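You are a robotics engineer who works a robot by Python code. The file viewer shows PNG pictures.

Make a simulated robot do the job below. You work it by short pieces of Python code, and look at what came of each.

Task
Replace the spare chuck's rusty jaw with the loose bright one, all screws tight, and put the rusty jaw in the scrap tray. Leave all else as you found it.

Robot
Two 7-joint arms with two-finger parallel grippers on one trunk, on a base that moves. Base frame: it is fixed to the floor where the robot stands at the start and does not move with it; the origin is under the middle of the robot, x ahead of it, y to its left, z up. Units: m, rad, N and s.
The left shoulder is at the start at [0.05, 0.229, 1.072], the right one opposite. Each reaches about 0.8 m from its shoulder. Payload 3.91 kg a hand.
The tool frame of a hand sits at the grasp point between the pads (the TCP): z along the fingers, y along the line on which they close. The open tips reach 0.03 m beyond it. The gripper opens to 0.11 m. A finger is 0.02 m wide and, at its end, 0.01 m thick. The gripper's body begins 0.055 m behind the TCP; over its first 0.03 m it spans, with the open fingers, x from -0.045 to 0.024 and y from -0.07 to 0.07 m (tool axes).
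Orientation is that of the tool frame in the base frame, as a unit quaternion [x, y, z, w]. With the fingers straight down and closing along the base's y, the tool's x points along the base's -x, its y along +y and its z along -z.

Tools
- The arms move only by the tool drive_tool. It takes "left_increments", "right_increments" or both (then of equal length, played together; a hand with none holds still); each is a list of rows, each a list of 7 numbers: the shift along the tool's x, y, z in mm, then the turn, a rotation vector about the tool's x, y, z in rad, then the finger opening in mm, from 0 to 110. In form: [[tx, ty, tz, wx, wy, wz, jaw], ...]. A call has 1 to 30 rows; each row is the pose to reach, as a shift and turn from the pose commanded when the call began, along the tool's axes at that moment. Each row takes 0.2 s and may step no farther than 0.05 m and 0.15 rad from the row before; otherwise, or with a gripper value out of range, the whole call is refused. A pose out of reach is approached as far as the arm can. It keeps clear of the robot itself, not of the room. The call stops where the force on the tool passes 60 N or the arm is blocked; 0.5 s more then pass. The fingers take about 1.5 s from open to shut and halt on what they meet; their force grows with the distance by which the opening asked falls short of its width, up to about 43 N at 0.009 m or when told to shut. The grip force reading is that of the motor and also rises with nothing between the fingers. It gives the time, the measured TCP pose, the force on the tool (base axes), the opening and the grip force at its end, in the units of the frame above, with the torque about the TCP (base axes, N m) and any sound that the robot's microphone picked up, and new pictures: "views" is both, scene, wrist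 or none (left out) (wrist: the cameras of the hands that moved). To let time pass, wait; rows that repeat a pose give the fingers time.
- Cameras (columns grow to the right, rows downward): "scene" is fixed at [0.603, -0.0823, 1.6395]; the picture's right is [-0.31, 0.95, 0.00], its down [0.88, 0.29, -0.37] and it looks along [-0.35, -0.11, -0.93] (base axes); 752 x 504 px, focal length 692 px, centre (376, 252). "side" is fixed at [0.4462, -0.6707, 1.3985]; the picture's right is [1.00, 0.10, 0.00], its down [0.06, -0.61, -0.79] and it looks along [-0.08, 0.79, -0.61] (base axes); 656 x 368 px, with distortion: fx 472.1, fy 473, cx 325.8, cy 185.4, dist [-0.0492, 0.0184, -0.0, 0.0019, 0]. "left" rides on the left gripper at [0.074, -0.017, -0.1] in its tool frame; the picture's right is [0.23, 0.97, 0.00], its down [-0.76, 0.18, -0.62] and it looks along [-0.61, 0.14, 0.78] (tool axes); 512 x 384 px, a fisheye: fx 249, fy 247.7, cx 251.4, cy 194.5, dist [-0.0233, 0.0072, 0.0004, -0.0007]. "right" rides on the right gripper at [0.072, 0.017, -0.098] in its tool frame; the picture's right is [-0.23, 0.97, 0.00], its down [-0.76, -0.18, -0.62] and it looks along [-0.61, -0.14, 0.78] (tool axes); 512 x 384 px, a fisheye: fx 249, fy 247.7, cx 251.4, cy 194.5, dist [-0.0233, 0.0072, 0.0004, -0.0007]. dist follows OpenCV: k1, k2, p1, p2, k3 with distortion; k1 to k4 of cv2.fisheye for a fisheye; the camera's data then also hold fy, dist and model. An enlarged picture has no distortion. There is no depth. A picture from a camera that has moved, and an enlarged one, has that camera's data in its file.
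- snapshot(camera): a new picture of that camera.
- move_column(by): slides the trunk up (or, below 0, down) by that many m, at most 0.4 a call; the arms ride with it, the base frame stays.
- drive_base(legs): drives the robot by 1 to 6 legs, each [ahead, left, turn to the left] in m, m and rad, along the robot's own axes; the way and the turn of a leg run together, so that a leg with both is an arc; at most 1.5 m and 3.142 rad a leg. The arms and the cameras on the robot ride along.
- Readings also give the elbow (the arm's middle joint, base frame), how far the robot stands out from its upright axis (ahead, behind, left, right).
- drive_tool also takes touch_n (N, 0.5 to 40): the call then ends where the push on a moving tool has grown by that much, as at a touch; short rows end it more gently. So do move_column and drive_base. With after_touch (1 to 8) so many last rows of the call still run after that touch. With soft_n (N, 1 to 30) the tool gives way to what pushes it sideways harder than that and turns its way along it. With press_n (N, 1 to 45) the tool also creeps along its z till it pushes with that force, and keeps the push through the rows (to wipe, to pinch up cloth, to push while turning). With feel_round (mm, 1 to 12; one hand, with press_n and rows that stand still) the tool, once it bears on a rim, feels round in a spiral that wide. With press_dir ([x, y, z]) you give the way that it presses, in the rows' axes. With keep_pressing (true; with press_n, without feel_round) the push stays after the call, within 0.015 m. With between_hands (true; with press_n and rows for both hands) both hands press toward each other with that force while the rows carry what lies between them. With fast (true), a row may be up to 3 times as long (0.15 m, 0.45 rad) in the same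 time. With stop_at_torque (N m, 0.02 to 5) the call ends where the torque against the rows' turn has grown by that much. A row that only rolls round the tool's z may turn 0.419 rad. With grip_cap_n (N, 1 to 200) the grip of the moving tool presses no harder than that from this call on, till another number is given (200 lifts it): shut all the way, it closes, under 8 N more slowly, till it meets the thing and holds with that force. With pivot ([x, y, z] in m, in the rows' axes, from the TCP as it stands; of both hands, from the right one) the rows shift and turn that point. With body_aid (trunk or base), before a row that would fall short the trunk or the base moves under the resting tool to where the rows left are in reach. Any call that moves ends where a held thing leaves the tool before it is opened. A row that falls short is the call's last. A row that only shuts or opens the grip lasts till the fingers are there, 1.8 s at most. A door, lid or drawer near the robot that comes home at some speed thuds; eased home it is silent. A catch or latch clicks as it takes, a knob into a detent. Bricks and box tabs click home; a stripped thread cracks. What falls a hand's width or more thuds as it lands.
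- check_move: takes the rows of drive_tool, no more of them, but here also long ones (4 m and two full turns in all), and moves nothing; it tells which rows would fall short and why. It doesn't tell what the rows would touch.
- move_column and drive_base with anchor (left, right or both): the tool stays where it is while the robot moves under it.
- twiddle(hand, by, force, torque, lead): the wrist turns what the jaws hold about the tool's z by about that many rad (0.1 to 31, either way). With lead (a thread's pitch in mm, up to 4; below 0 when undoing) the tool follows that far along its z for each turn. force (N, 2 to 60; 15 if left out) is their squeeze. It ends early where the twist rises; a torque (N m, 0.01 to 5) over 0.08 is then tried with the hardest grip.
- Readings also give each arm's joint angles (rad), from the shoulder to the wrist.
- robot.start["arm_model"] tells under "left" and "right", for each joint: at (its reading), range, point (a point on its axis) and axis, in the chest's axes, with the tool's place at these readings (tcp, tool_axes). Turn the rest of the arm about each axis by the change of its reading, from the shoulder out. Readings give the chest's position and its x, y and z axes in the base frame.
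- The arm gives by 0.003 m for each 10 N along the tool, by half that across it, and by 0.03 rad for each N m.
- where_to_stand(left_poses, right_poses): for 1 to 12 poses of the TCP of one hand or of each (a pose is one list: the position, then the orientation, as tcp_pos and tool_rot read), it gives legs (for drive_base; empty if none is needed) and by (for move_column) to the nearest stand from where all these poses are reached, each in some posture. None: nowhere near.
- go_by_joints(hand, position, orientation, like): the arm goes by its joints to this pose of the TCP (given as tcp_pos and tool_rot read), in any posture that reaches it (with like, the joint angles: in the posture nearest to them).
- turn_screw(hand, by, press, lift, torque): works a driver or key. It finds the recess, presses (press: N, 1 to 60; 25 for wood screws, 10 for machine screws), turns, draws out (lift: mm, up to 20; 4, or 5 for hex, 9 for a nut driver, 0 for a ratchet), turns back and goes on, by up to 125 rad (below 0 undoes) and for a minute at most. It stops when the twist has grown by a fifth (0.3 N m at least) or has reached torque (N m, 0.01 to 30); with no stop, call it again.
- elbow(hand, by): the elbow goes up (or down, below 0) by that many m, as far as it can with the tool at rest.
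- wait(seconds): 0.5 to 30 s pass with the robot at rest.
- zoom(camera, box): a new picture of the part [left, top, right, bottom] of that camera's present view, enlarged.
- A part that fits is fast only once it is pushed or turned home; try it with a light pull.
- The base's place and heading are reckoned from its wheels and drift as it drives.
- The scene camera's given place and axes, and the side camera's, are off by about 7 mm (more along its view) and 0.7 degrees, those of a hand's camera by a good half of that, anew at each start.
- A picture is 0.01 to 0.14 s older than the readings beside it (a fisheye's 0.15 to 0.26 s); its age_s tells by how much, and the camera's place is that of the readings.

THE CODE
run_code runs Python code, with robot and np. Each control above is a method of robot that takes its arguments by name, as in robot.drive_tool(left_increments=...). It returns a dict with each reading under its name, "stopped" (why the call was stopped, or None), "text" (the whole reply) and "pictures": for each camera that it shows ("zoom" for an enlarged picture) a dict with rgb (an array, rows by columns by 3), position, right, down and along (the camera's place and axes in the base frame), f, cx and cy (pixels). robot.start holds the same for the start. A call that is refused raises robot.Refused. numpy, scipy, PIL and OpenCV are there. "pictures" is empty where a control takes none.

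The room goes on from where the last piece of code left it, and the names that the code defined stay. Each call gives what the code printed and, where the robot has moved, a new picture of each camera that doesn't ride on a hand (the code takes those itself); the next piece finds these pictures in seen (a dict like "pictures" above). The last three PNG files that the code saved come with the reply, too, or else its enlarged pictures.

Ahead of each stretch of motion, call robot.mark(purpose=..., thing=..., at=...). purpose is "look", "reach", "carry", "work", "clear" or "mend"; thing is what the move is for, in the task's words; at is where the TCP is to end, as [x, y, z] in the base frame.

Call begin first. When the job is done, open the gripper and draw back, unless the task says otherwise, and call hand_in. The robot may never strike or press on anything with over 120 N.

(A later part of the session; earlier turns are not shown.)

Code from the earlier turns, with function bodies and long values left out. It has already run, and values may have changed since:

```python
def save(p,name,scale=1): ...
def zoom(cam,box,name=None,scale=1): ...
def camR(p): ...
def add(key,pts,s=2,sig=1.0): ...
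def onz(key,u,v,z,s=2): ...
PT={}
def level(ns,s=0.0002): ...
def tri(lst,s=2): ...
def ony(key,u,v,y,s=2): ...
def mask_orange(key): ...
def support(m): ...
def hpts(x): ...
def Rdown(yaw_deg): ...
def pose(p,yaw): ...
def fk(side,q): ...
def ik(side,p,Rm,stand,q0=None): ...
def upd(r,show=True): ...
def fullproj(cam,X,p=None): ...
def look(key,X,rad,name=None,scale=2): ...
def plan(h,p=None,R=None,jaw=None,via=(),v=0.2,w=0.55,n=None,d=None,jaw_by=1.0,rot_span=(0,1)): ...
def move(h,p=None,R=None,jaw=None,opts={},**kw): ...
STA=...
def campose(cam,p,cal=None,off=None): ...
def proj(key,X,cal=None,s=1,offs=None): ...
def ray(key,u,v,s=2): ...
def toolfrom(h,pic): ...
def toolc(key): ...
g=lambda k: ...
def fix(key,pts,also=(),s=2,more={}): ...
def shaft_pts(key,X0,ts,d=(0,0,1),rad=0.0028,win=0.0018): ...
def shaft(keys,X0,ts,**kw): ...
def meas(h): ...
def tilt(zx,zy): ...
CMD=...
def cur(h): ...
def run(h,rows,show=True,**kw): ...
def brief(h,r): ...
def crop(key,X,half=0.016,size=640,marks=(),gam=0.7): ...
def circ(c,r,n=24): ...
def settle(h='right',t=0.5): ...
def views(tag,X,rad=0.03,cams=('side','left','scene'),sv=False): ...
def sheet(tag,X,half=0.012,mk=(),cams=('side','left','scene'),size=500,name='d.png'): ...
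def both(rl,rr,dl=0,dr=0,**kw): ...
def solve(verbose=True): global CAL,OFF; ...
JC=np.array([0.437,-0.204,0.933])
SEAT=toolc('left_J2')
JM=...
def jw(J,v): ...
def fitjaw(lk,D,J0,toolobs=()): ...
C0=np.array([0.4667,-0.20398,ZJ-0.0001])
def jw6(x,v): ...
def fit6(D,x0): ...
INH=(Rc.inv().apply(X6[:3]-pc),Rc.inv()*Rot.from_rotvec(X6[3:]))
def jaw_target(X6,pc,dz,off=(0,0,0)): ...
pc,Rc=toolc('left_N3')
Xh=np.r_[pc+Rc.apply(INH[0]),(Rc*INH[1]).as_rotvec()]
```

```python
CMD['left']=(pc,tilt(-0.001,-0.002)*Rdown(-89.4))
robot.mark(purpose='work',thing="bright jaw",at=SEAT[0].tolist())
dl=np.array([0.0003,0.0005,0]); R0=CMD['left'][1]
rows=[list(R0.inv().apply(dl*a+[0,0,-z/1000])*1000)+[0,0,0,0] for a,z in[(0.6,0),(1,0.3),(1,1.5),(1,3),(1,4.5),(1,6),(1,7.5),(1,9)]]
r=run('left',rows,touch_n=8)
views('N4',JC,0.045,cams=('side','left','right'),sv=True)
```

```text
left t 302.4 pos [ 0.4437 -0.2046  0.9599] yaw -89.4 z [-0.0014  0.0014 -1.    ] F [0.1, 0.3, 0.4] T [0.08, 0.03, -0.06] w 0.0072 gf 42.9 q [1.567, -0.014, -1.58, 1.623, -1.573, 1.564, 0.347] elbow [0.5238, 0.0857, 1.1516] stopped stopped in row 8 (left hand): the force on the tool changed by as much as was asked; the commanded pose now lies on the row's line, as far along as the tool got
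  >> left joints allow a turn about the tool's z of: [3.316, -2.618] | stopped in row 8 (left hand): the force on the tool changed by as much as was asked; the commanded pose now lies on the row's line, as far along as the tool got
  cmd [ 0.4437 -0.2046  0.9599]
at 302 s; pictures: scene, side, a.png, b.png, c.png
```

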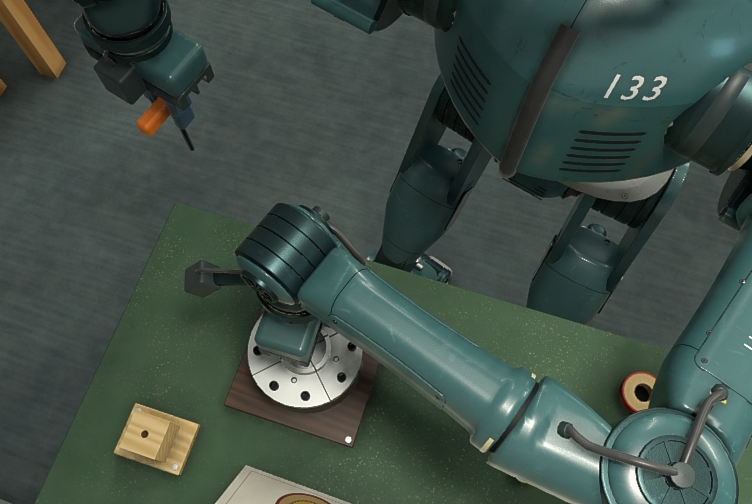

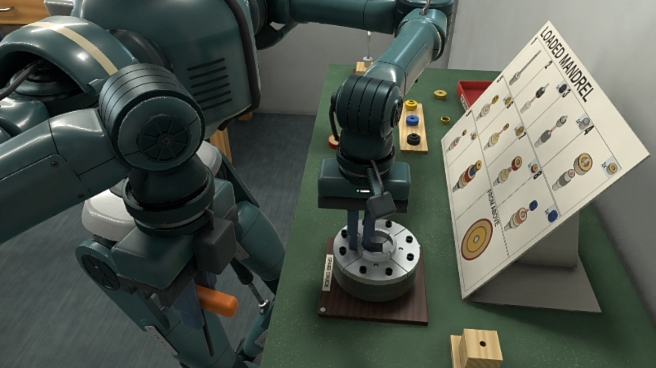

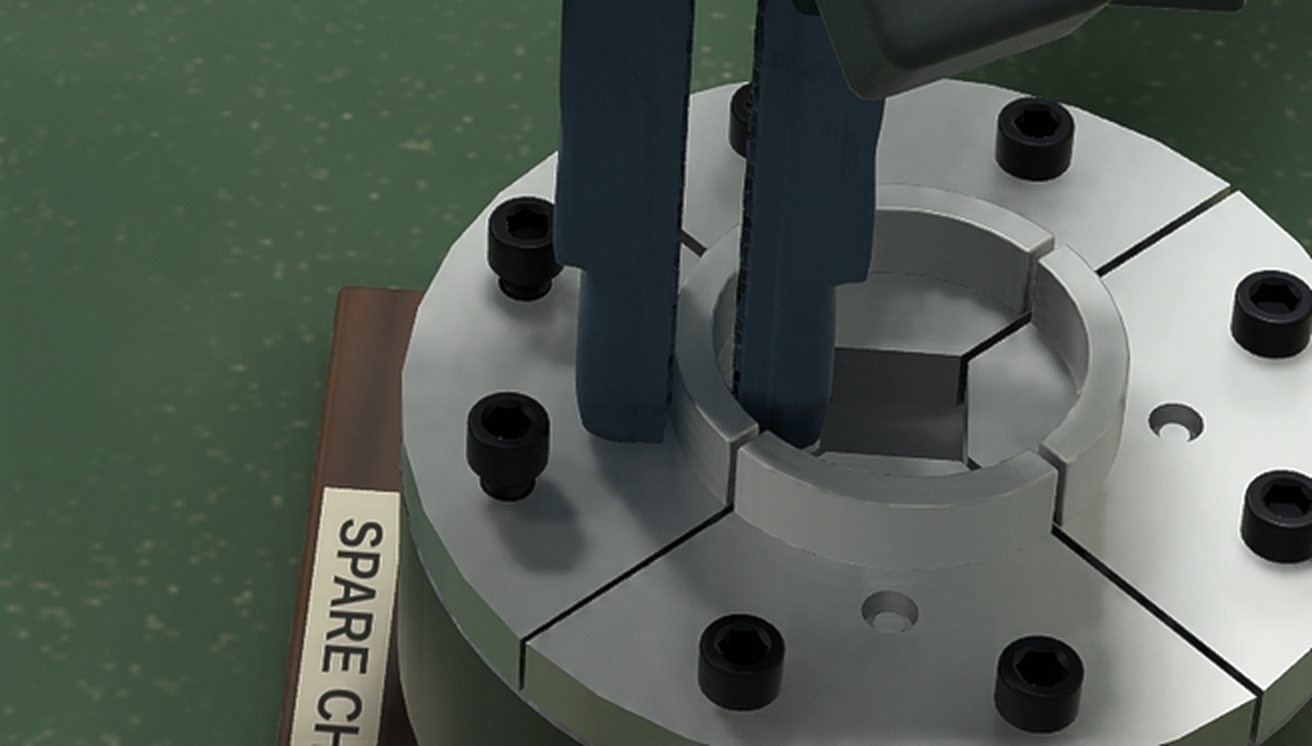

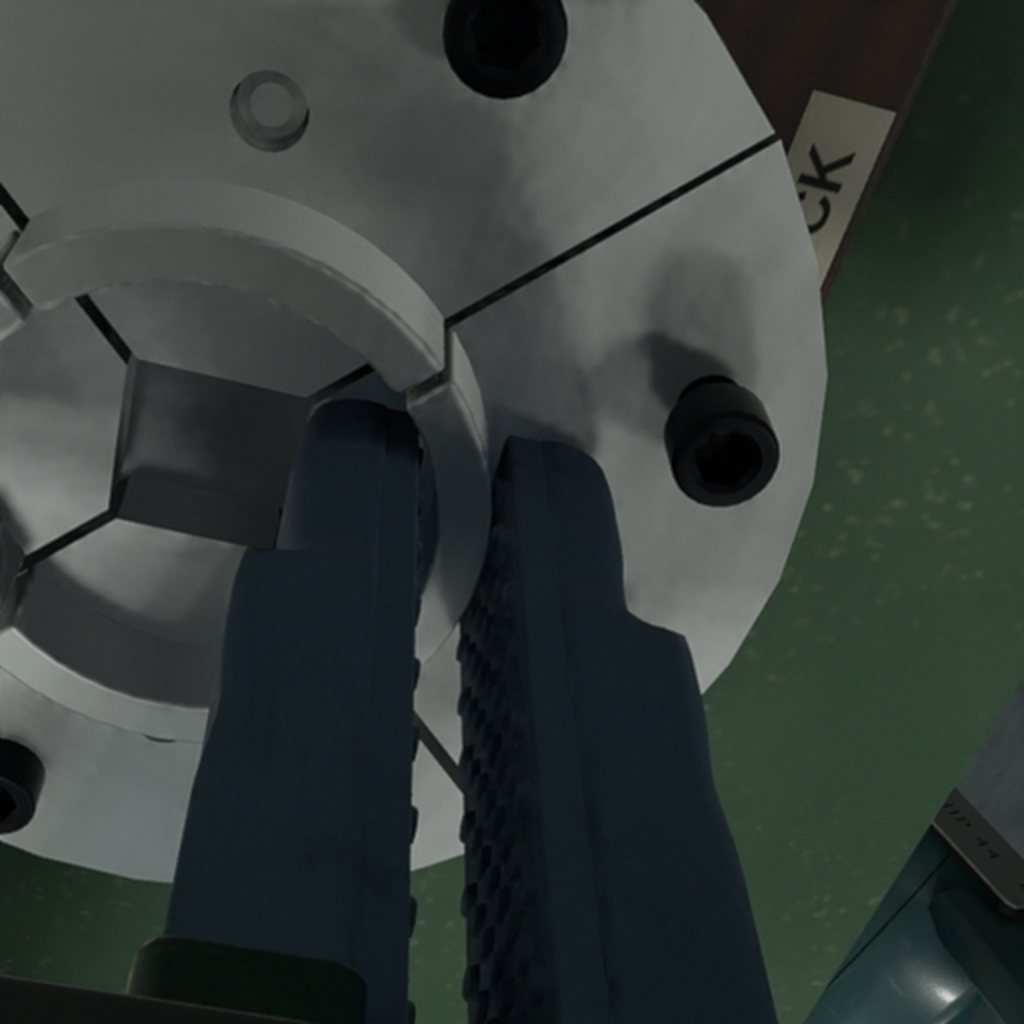

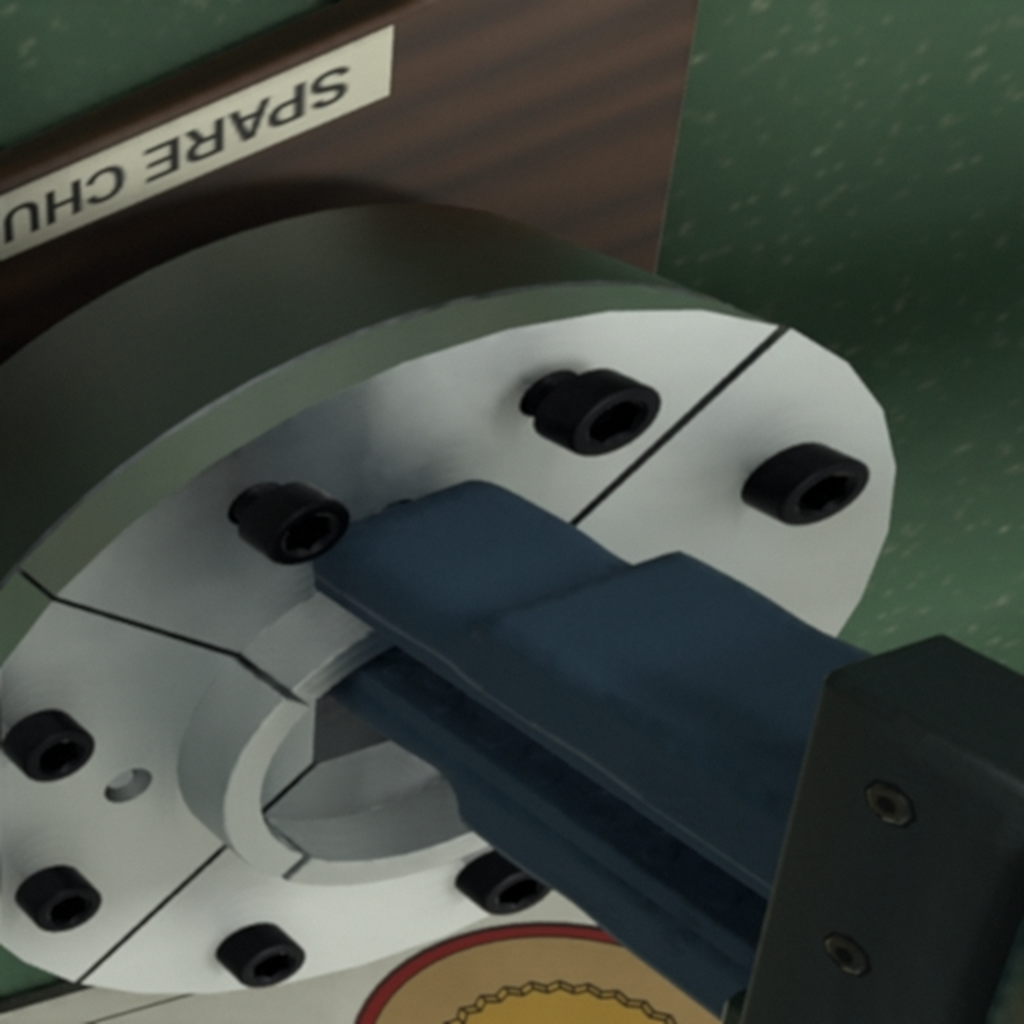

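```python
fix('left_N4',dict(nmo=(776,133),rmo=(443,368),rmi=(397,393),pmy=(269,111),H=(505,32),sqpp=(116,518),npi=(275,547)))
STA['right_N4']='right_N3'
print('A',tri([('side_N4',508,421),('left_N4',725,460),('right_N4',309,533)]),'B',tri([('side_N4',527,223),('right_N4',617,420)]),'om',tri([('side_N4',521,642),('left_N4',781,141)]))
pc,Rc=toolc('left_N4'); print(pc); CMD['left']=(pc,tilt(-0.001,-0.001)*Rdown(-89.4))
robot.mark(purpose='clear',thing="bright jaw",at=(pc+[0,0,0.016]).tolist())
run('left',[[0,0,0,0,0,0,15]])
tgt=np.array([0.4207,-0.1869,0.939+0.006+0.03]); p=cur('left')[0]
robot.mark(purpose='reach',thing="bright jaw's left screw",at=[0.4209,-0.187,0.9645])
move('left',tgt,Rdown(-110),via=[p+[0,0,0.016]],v=0.04,rot_span=(0.35,1)); settle('left')
views('B9',PT['B']+[0.008,-0.012,0.003],0.04,cams=('side','left'),sv=True)
```

```text
fix left_N4 [ 0.0003 -0.0005  0.0007  0.0003 -0.001  -0.0003] res [-1.  -1.4  0.1  0.4  0.3  0.2  0.4  0.4  0.8  0.3 -1.1 -1.9  0.3  1.9]
A (array([ 0.4209, -0.2208,  0.9389]), array([0.1 , 0.05, 0.15])) B (array([ 0.4209, -0.1868,  0.9388]), array([0.12, 0.12])) om (array([ 0.4242, -0.2461,  0.9292]), array([0.24, 0.24]))
[ 0.4436 -0.2045  0.961 ]
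left t 303.0 pos [ 0.4431 -0.2068  0.9615] yaw -89.0 z [-0.0099 -0.0015 -0.9999] F [0.5, 0.3, 0.1] T [-0.02, 0.01, -0.02] w 0.0152 gf 0.0 q [1.566, -0.016, -1.578, 1.62, -1.569, 1.562, 0.351] elbow [0.5196, 0.0856, 1.1532] stopped None
  >> left joints allow a turn about the tool's z of: [3.316, -2.618]
  cmd [ 0.4436 -0.2045  0.961 ]
left t 304.5 pos [ 0.4209 -0.1872  0.9727] yaw -109.6 z [-0.0033 -0.0023 -1.    ] F [0.2, 0.1, 0.6] T [-0.01, 0.03, -0.02] w 0.0152 gf 0.1 q [1.587, 0.019, -1.553, 1.749, -1.55, 1.585, 0.084] elbow [0.5288, 0.0944, 1.157] stopped None
  >> left joints allow a turn about the tool's z of: [2.967, -2.967]
  cmd [ 0.4207 -0.1869  0.975 ]
left t 305.0 pos [ 0.4212 -0.1873  0.9727] yaw -109.5 z [-0.0044 -0.0007 -1.    ] F [-0.8, -0.1, -0.2] T [0.0, 0.02, -0.01] w 0.0152 gf 0.0 q [1.587, 0.019, -1.553, 1.747, -1.548, 1.585, 0.084] elbow [0.5288, 0.0944, 1.157] stopped None
at 305 s; pictures: scene, side, a.png, b.png
```

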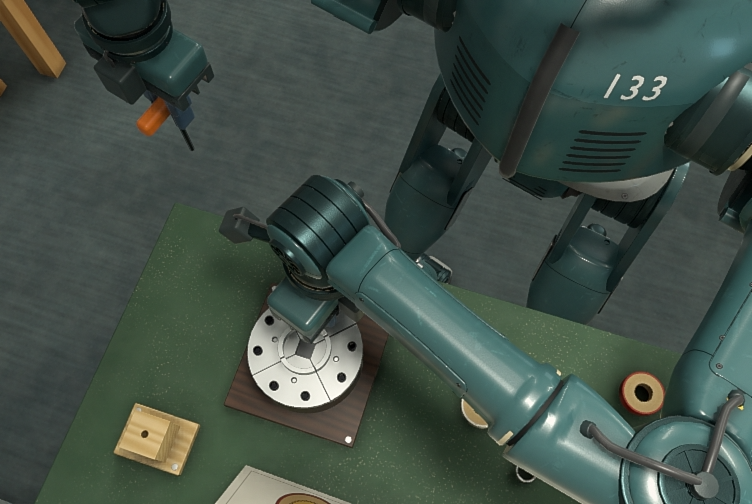

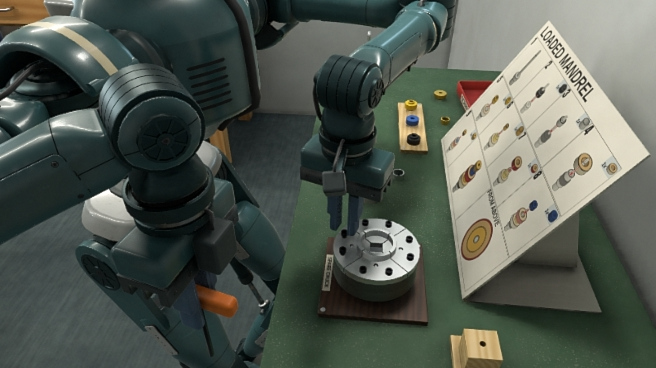

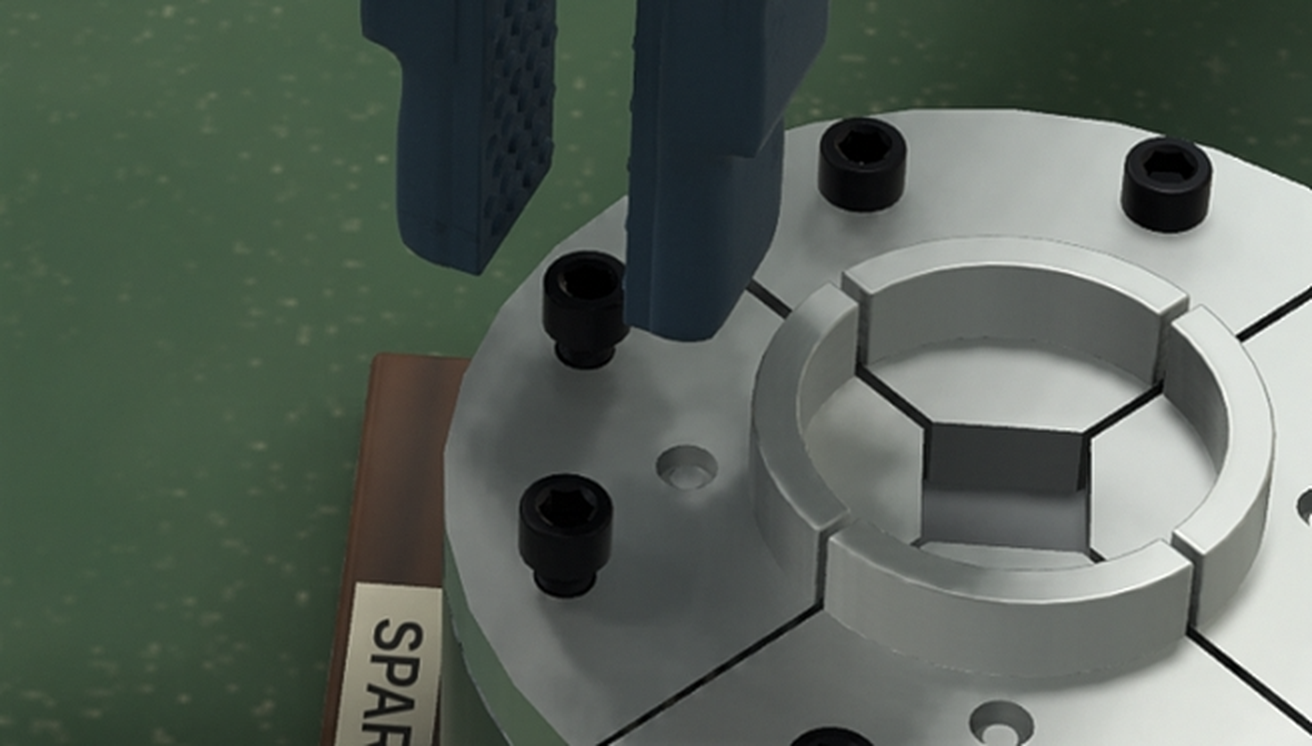

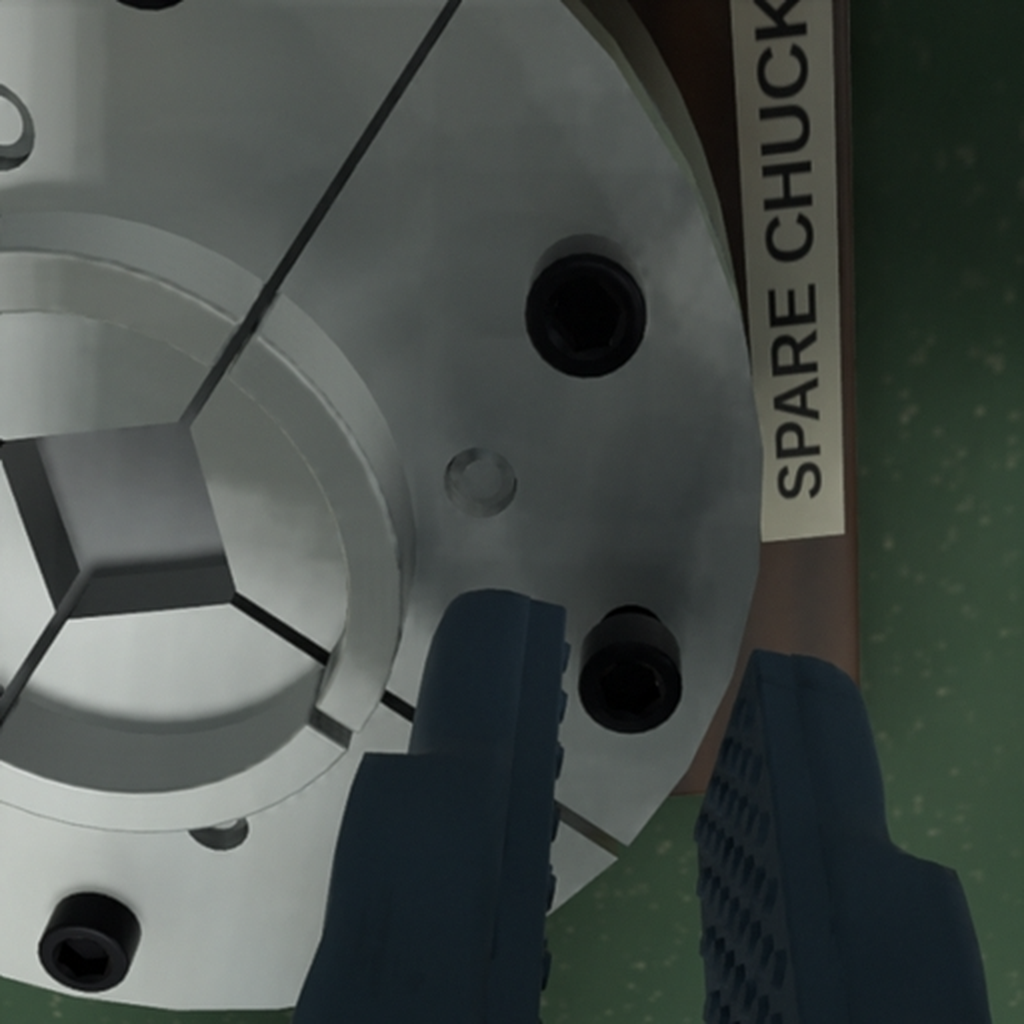

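```python
PT['A2']=np.array([0.4209,-0.2209,0.9387]);PT['B2']=np.array([0.4209,-0.187,0.9386])
fix('left_B9',dict(A2=(586,315),B2=(630,687),npo=(619,858),npi=(232,603),sqpp=(67,618),rpi=(308,724),rpo=(346,749),D=(84,958)))
pc,Rc=toolc('left_B9'); tc=pc+Rc.apply([0,0,0.03])
f1=tri([('left_B9',566,607),('side_B9',623,324)]); f2=tri([('left_B9',753,649),('side_B9',482,275)]); tc2=(f1[0]+f2[0])/2-Rc.apply([0.01,0,0]); print(tc,f1,f2,tc2)
assert np.linalg.norm(tc-tc2)<0.001
CMD['left']=((tc+tc2)/2+[0,0,0.03],CMD['left'][1])
tgt=np.array([0.4208,-0.187,0.9343+0.03])
r=move('left',tgt,via=[tgt+[0,0,0.007]],v=0.02,opts=dict(touch_n=5)); assert not r['stopped']
robot.mark(purpose='work',thing="bright jaw's left screw",at=[0.4209,-0.187,0.9607])
r=upd(robot.twiddle(hand='left',by=26,force=15,lead=1.0),False); brief('left',r)
views('B10',PT['B']+[0.008,-0.012,0.003],0.04,cams=('side','left','right'),sv=True)
```

```text
fix left_B9 [-0.0003 -0.001   0.0003 -0.0014 -0.0005 -0.0006] res [ 0.   0.7  0.6  0.1 -0.5 -0.  -0.1 -0.  -1.8 -0.5 -0.3 -0.1  1.3 -0.6  0.9  0.1]
[ 0.4207 -0.1867  0.9447] (array([ 0.4253, -0.1986,  0.9443]), array([0., 0.])) (array([ 0.4097, -0.193 ,  0.9447]), array([0.18, 0.18])) [ 0.4209 -0.1864  0.9444]
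left t 305.9 pos [ 0.4197 -0.1887  0.9636] yaw -109.5 z [-0.0044 -0.0007 -1.    ] F [0.4, -0.2, -0.2] T [0.04, 0.03, -0.01] w 0.0152 gf 0.1 q [1.571, 0.012, -1.569, 1.74, -1.567, 1.569, 0.084] elbow [0.5256, 0.0934, 1.1511] stopped None
  >> left joints allow a turn about the tool's z of: [2.967, -2.793]
  cmd [ 0.4208 -0.187   0.9643]
left t 361.1 pos [ 0.4207 -0.1858  0.9591] yaw -160.7 z [-0.0026  0.0036 -1.    ] F [0.2, 0.1, 0.6] T [0.02, 0.0, -0.01] w 0.0161 gf 0.1 q [1.569, 0.016, -1.58, 1.744, -1.571, 1.564, -0.808] elbow [0.5259, 0.0974, 1.1527] stopped None
  >> fingers rolled: 26.005 | strokes: 10
at 361 s; pictures: scene, side, a.png, b.png, c.png
```

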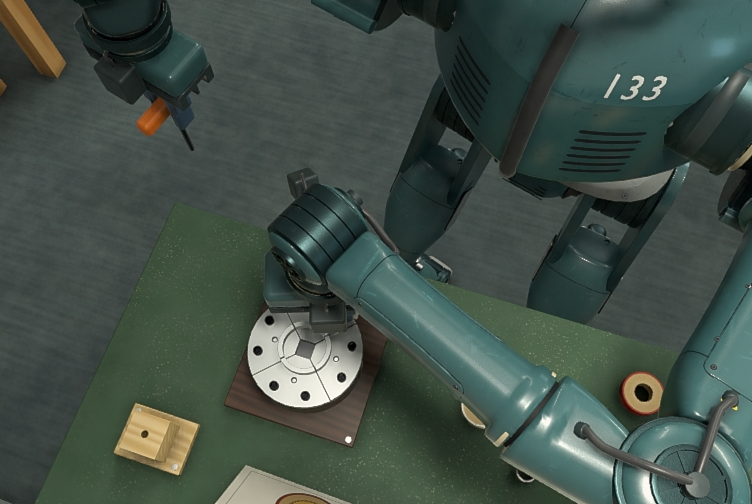

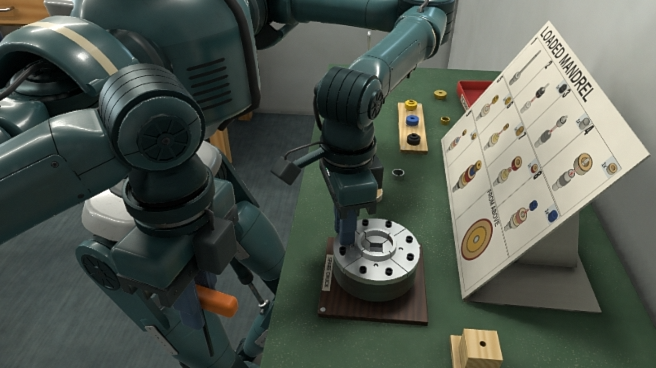

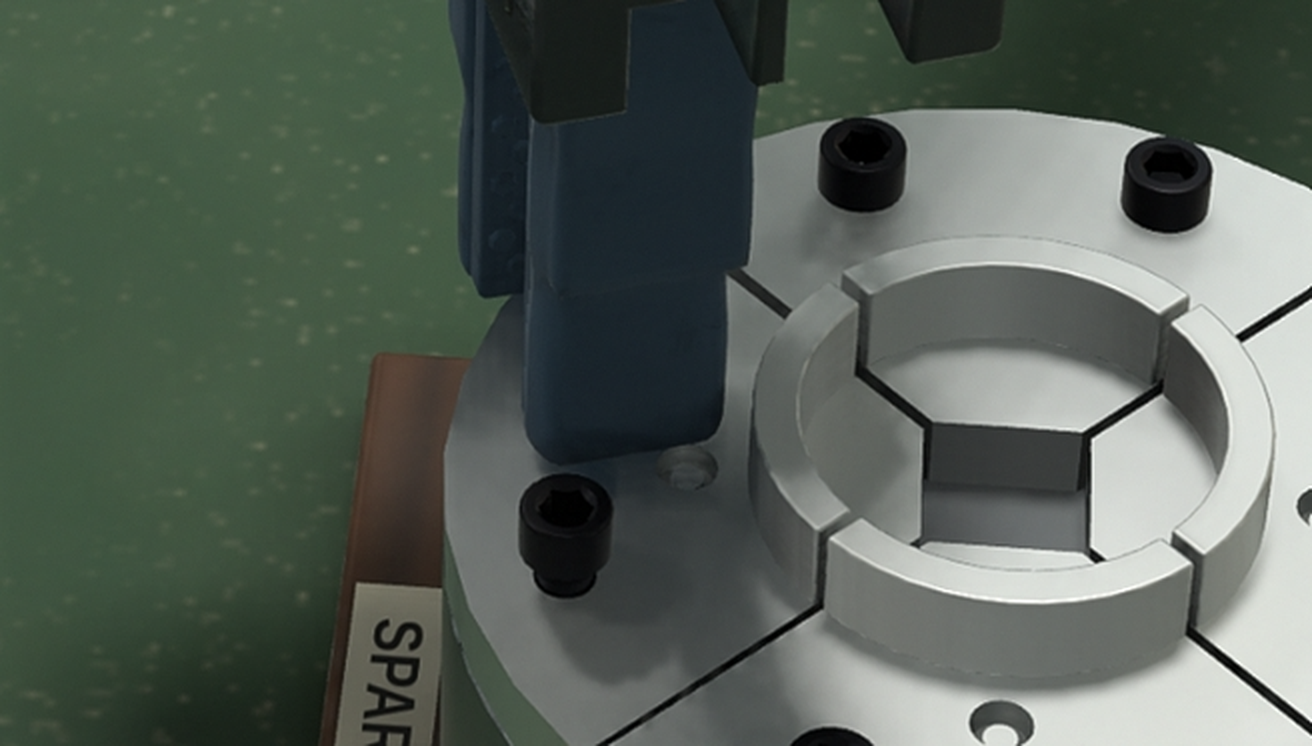

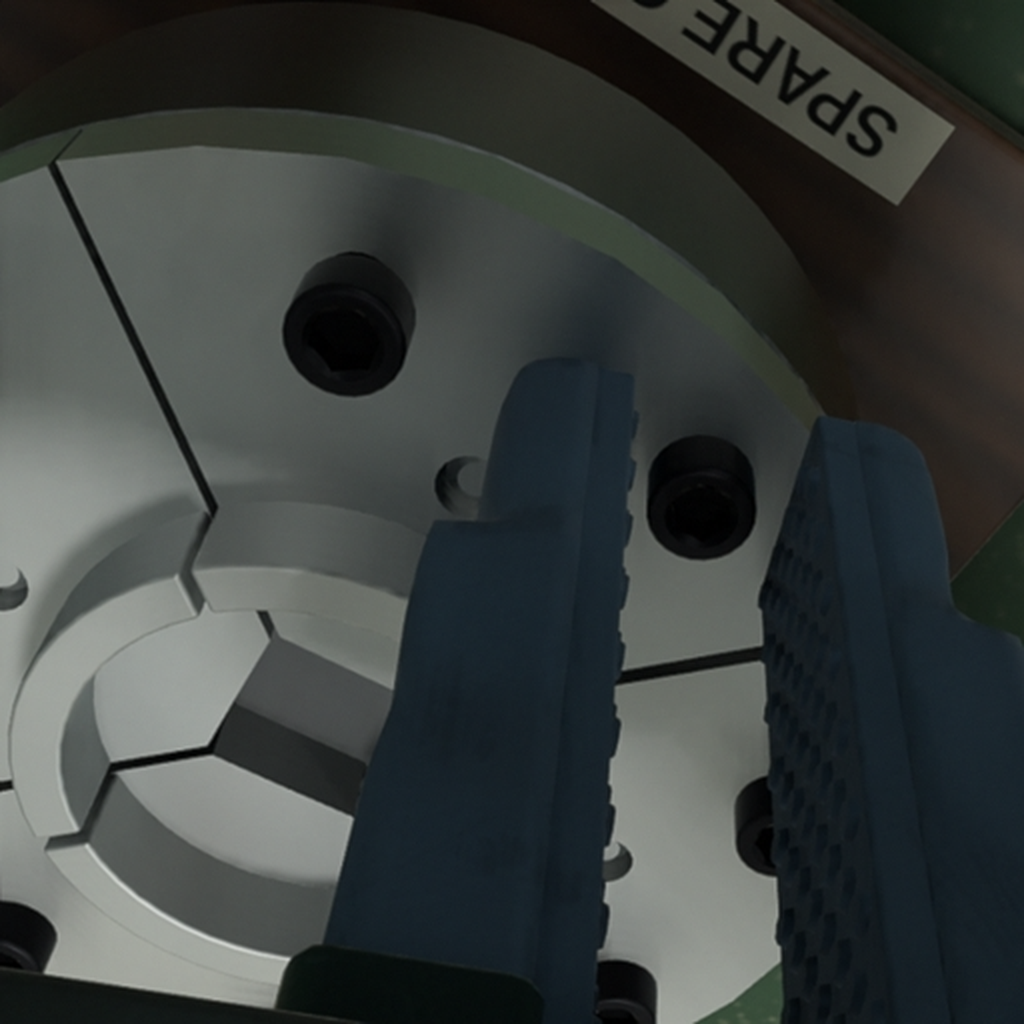

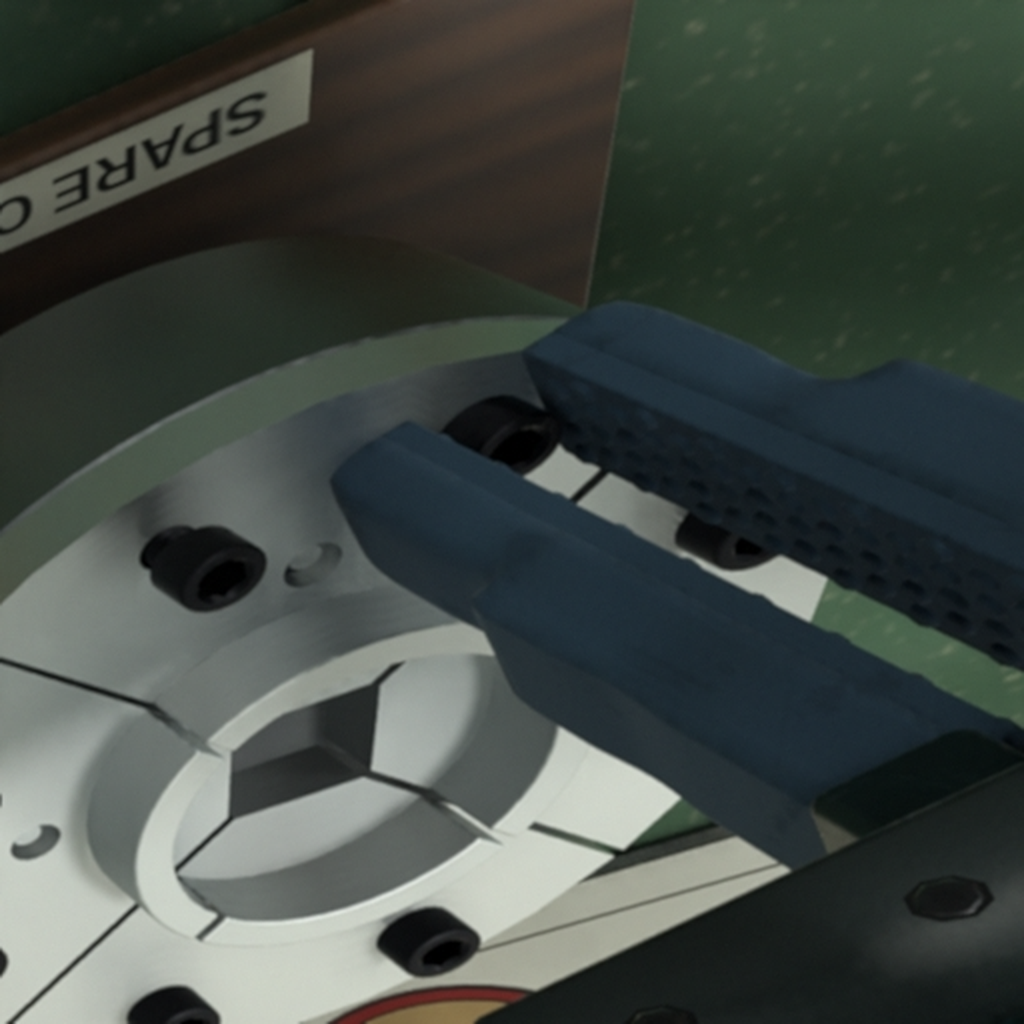

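```python
fix('left_B10',dict(A2=(343,341),nmo=(49,166),sqpp=(213,754),rmo=(176,574),rmi=(197,612)))
fix('right_B10',dict(A2=(226,577),sqpp=(368,771),E=(445,951),pmy=(35,842),gpp=(620,853)))
print('B',tri([('left_B10',700,515),('right_B10',522,446)]), 'on axis',[ (k,(lambda o,d:(o+d*(((PT['B'][:2]-o[:2])@d[:2])/(d[:2]@d[:2]))))(*ray(k,*uv))) for k,uv in[('left_B10',(700,515)),('right_B10',(522,446))]])
pc,Rc=toolc('left_B10'); print(pc)
```

```text
fix left_B10 [-0.008  -0.0056  0.0147  0.0175  0.0076  0.0625] res [-12.9   3.9   2.2   5.5  45.6  12.7 -11.7 -10.8 -14.5 -10. ]
fix right_B10 [ 0.0009 -0.0009 -0.     -0.0001 -0.0018  0.0008] res [-1.3 -0.2  0.8  0.4 -0.5  0.3  1.  -0.1  0.1 -0.4]
B (array([ 0.4198, -0.1833,  0.9336]), array([3.31, 3.31])) on axis [('left_B10', array([ 0.4166, -0.1816,  0.9353])), ('right_B10', array([ 0.4207, -0.1868,  0.9352]))]
[ 0.4102 -0.1874  0.9752]
at 361 s; pictures: none, as the robot has not moved
```

```python
PT['sqpm']=np.array([0.4751,-0.2125,0.9296])
fix('left_B10',dict(A2=(343,341),nmo=(49,166),sqpm=(213,751),rmo=(176,574),rmi=(197,612)))
print('B',tri([('left_B10',700,515),('right_B10',522,446)]))
pc,Rc=toolc('left_B10'); print(pc); assert np.linalg.norm(pc-meas('left')[0])<0.003
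CMD['left']=(pc,tilt(-0.002,0.001)*Rdown(-160.7))
tgt=np.array([0.4207,-0.221,0.939+0.006+0.03])
robot.mark(purpose='reach',thing="bright jaw's right screw",at=[0.4209,-0.2209,0.9645])
move('left',tgt,Rdown(-80),via=[pc+[0,0,0.016]],jaw=16,w=0.9,rot_span=(0.25,1)); settle('left')
views('A10',PT['A']+[0.008,0.012,0.003],0.04,cams=('side','left'),sv=True)
```

```text
fix left_B10 [-0.0008  0.0003  0.0016 -0.0005  0.0001 -0.0013] res [-0.  -0.7  0.2 -0.3 -1.1 -1.4  0.8  0.1 -0.   2.3]
B (array([ 0.4212, -0.1866,  0.9348]), array([0.11, 0.11]))
[ 0.4209 -0.187   0.9618]
left t 364.7 pos [ 0.419  -0.2197  0.9741] yaw -79.9 z [-0.0031  0.0026 -1.    ] F [0.8, 0.8, -0.3] T [-0.03, -0.03, 0.02] w 0.0161 gf 0.0 q [1.602, -0.087, -1.573, 1.602, -1.536, 1.567, 0.565] elbow [0.5152, 0.0664, 1.162] stopped None
  >> left joints allow a turn about the tool's z of: [3.491, -2.443]
  cmd [ 0.4207 -0.221   0.975 ]
left t 365.2 pos [ 0.4189 -0.2197  0.9741] yaw -79.9 z [-0.0046  0.0039 -1.    ] F [0.2, -0.6, 0.3] T [0.0, -0.02, 0.01] w 0.0161 gf 0.1 q [1.602, -0.087, -1.573, 1.602, -1.536, 1.567, 0.564] elbow [0.5152, 0.0664, 1.162] stopped None
at 365 s; pictures: scene, side, a.png, b.png
```

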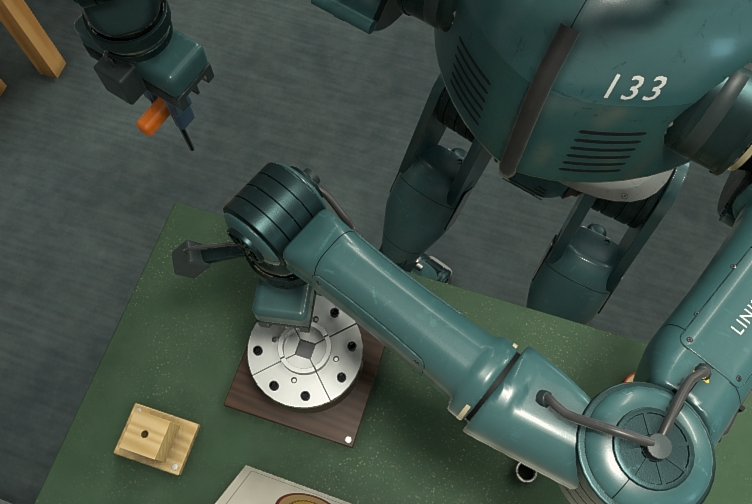

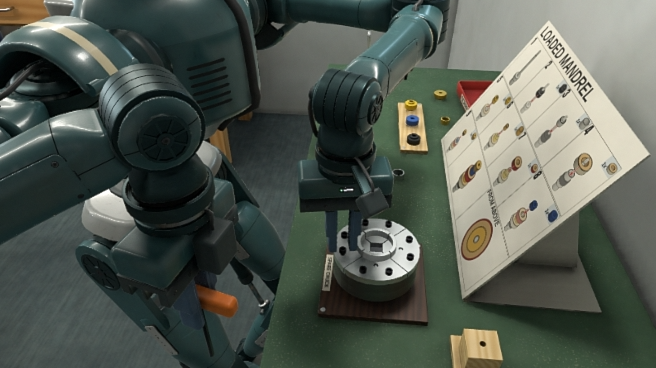

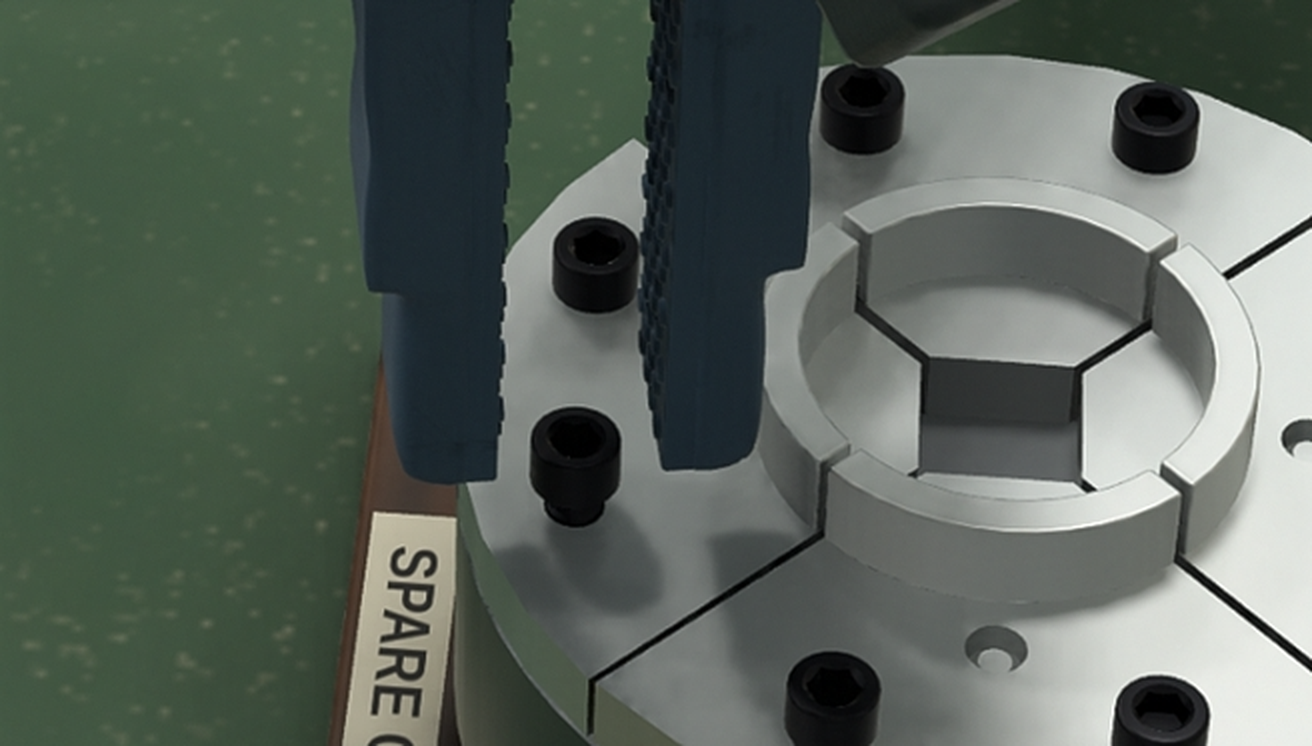

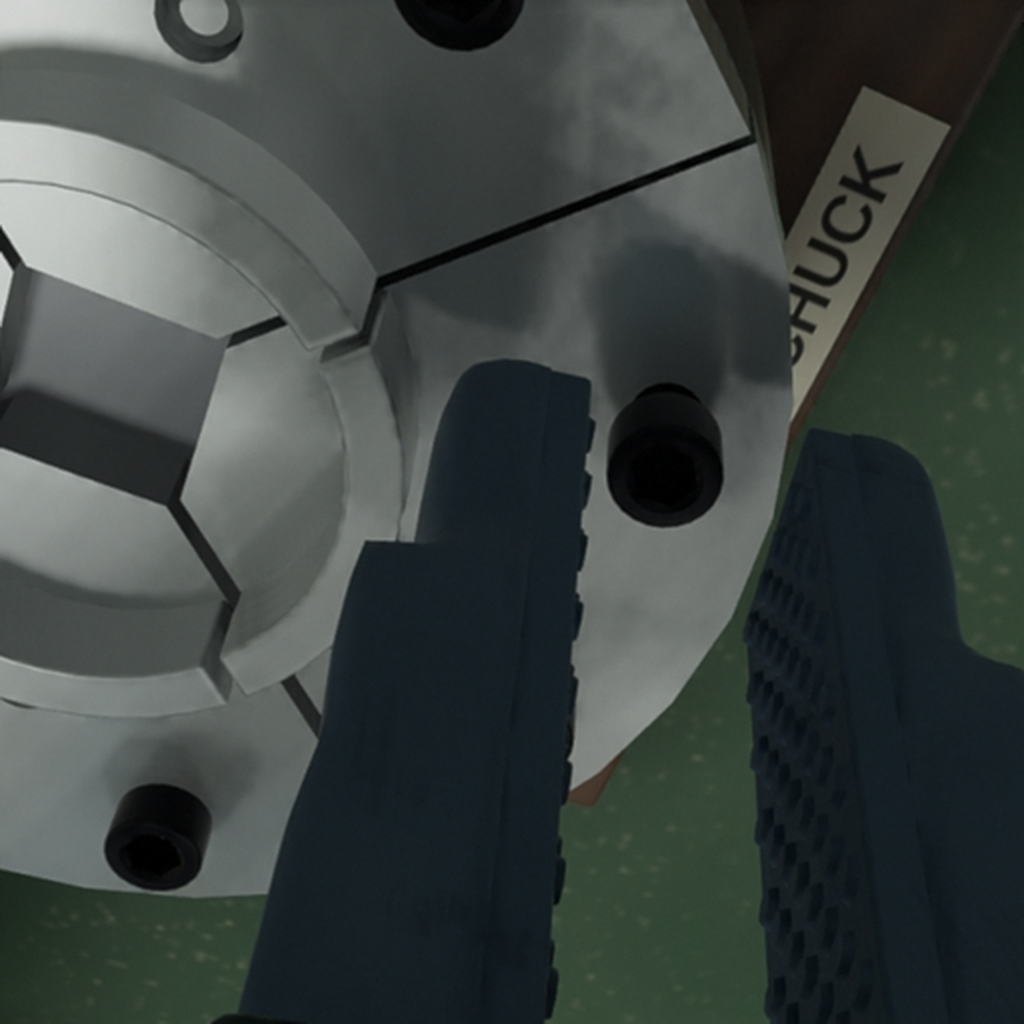

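```python
fix('left_A10',dict(A2=(664,478),nmo=(752,136),npi=(167,505),rmo=(357,333),rmi=(307,350),rpi=(200,669),rpo=(224,706),C=(152,858)))
pc,Rc=toolc('left_A10'); tc=pc+Rc.apply([0,0,0.03])
f1=tri([('left_A10',590,379),('side_A10',662,471)]); f2=tri([('left_A10',809,428),('side_A10',496,479)]); tc2=(f1[0]+f2[0])/2-Rc.apply([0.01,0,0]); print(tc,f1,f2,tc2)
assert np.linalg.norm(tc-tc2)<0.001
CMD['left']=((tc+tc2)/2+[0,0,0.03],CMD['left'][1])
tgt=np.array([0.4208,-0.2209,0.9343+0.03])
r=move('left',tgt,via=[tgt+[0,0,0.007]],v=0.02,opts=dict(touch_n=5)); assert not r['stopped']
robot.mark(purpose='work',thing="bright jaw's right screw",at=[0.4209,-0.2209,0.9607])
r=upd(robot.twiddle(hand='left',by=25.5,force=15,lead=1.0),False); brief('left',r)
views('A11',PT['A']+[0.008,0.012,0.003],0.04,cams=('side','left','right'),sv=True)
```

```text
fix left_A10 [ 0.     -0.0011 -0.0006 -0.0007 -0.0015  0.0035] res [ 0.5 -0.4 -0.4 -1.2 -0.1  1.4  0.6  0.3 -0.8  1.3 -0.5 -0.4  0.8 -1.  -0.1 -0.1]
[ 0.4201 -0.2206  0.9432] (array([ 0.4306, -0.2289,  0.9434]), array([0.1, 0.1])) (array([ 0.4133, -0.2319,  0.9435]), array([0.15, 0.15])) [ 0.4202 -0.2206  0.9434]
left t 366.2 pos [ 0.4216 -0.2216  0.9637] yaw -79.9 z [-0.0046  0.0039 -1.    ] F [-0.4, -0.4, 0.1] T [0.01, 0.0, -0.01] w 0.0161 gf 0.1 q [1.588, -0.089, -1.587, 1.597, -1.55, 1.553, 0.56] elbow [0.5173, 0.066, 1.1575] stopped None
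  >> left joints allow a turn about the tool's z of: [3.491, -2.443]
  cmd [ 0.4208 -0.2209  0.9643]
left t 420.2 pos [ 0.4204 -0.2194  0.9592] yaw -102.9 z [-0.0131 -0.0028 -0.9999] F [-0.5, 0.1, 0.5] T [0.01, 0.0, -0.03] w 0.0161 gf 0.1 q [1.613, -0.084, -1.623, 1.602, -1.522, 1.508, 0.155] elbow [0.5157, 0.0662, 1.1677] stopped None
  >> fingers rolled: 25.499 | strokes: 10
at 420 s; pictures: scene, side, a.png, b.png, c.png
```

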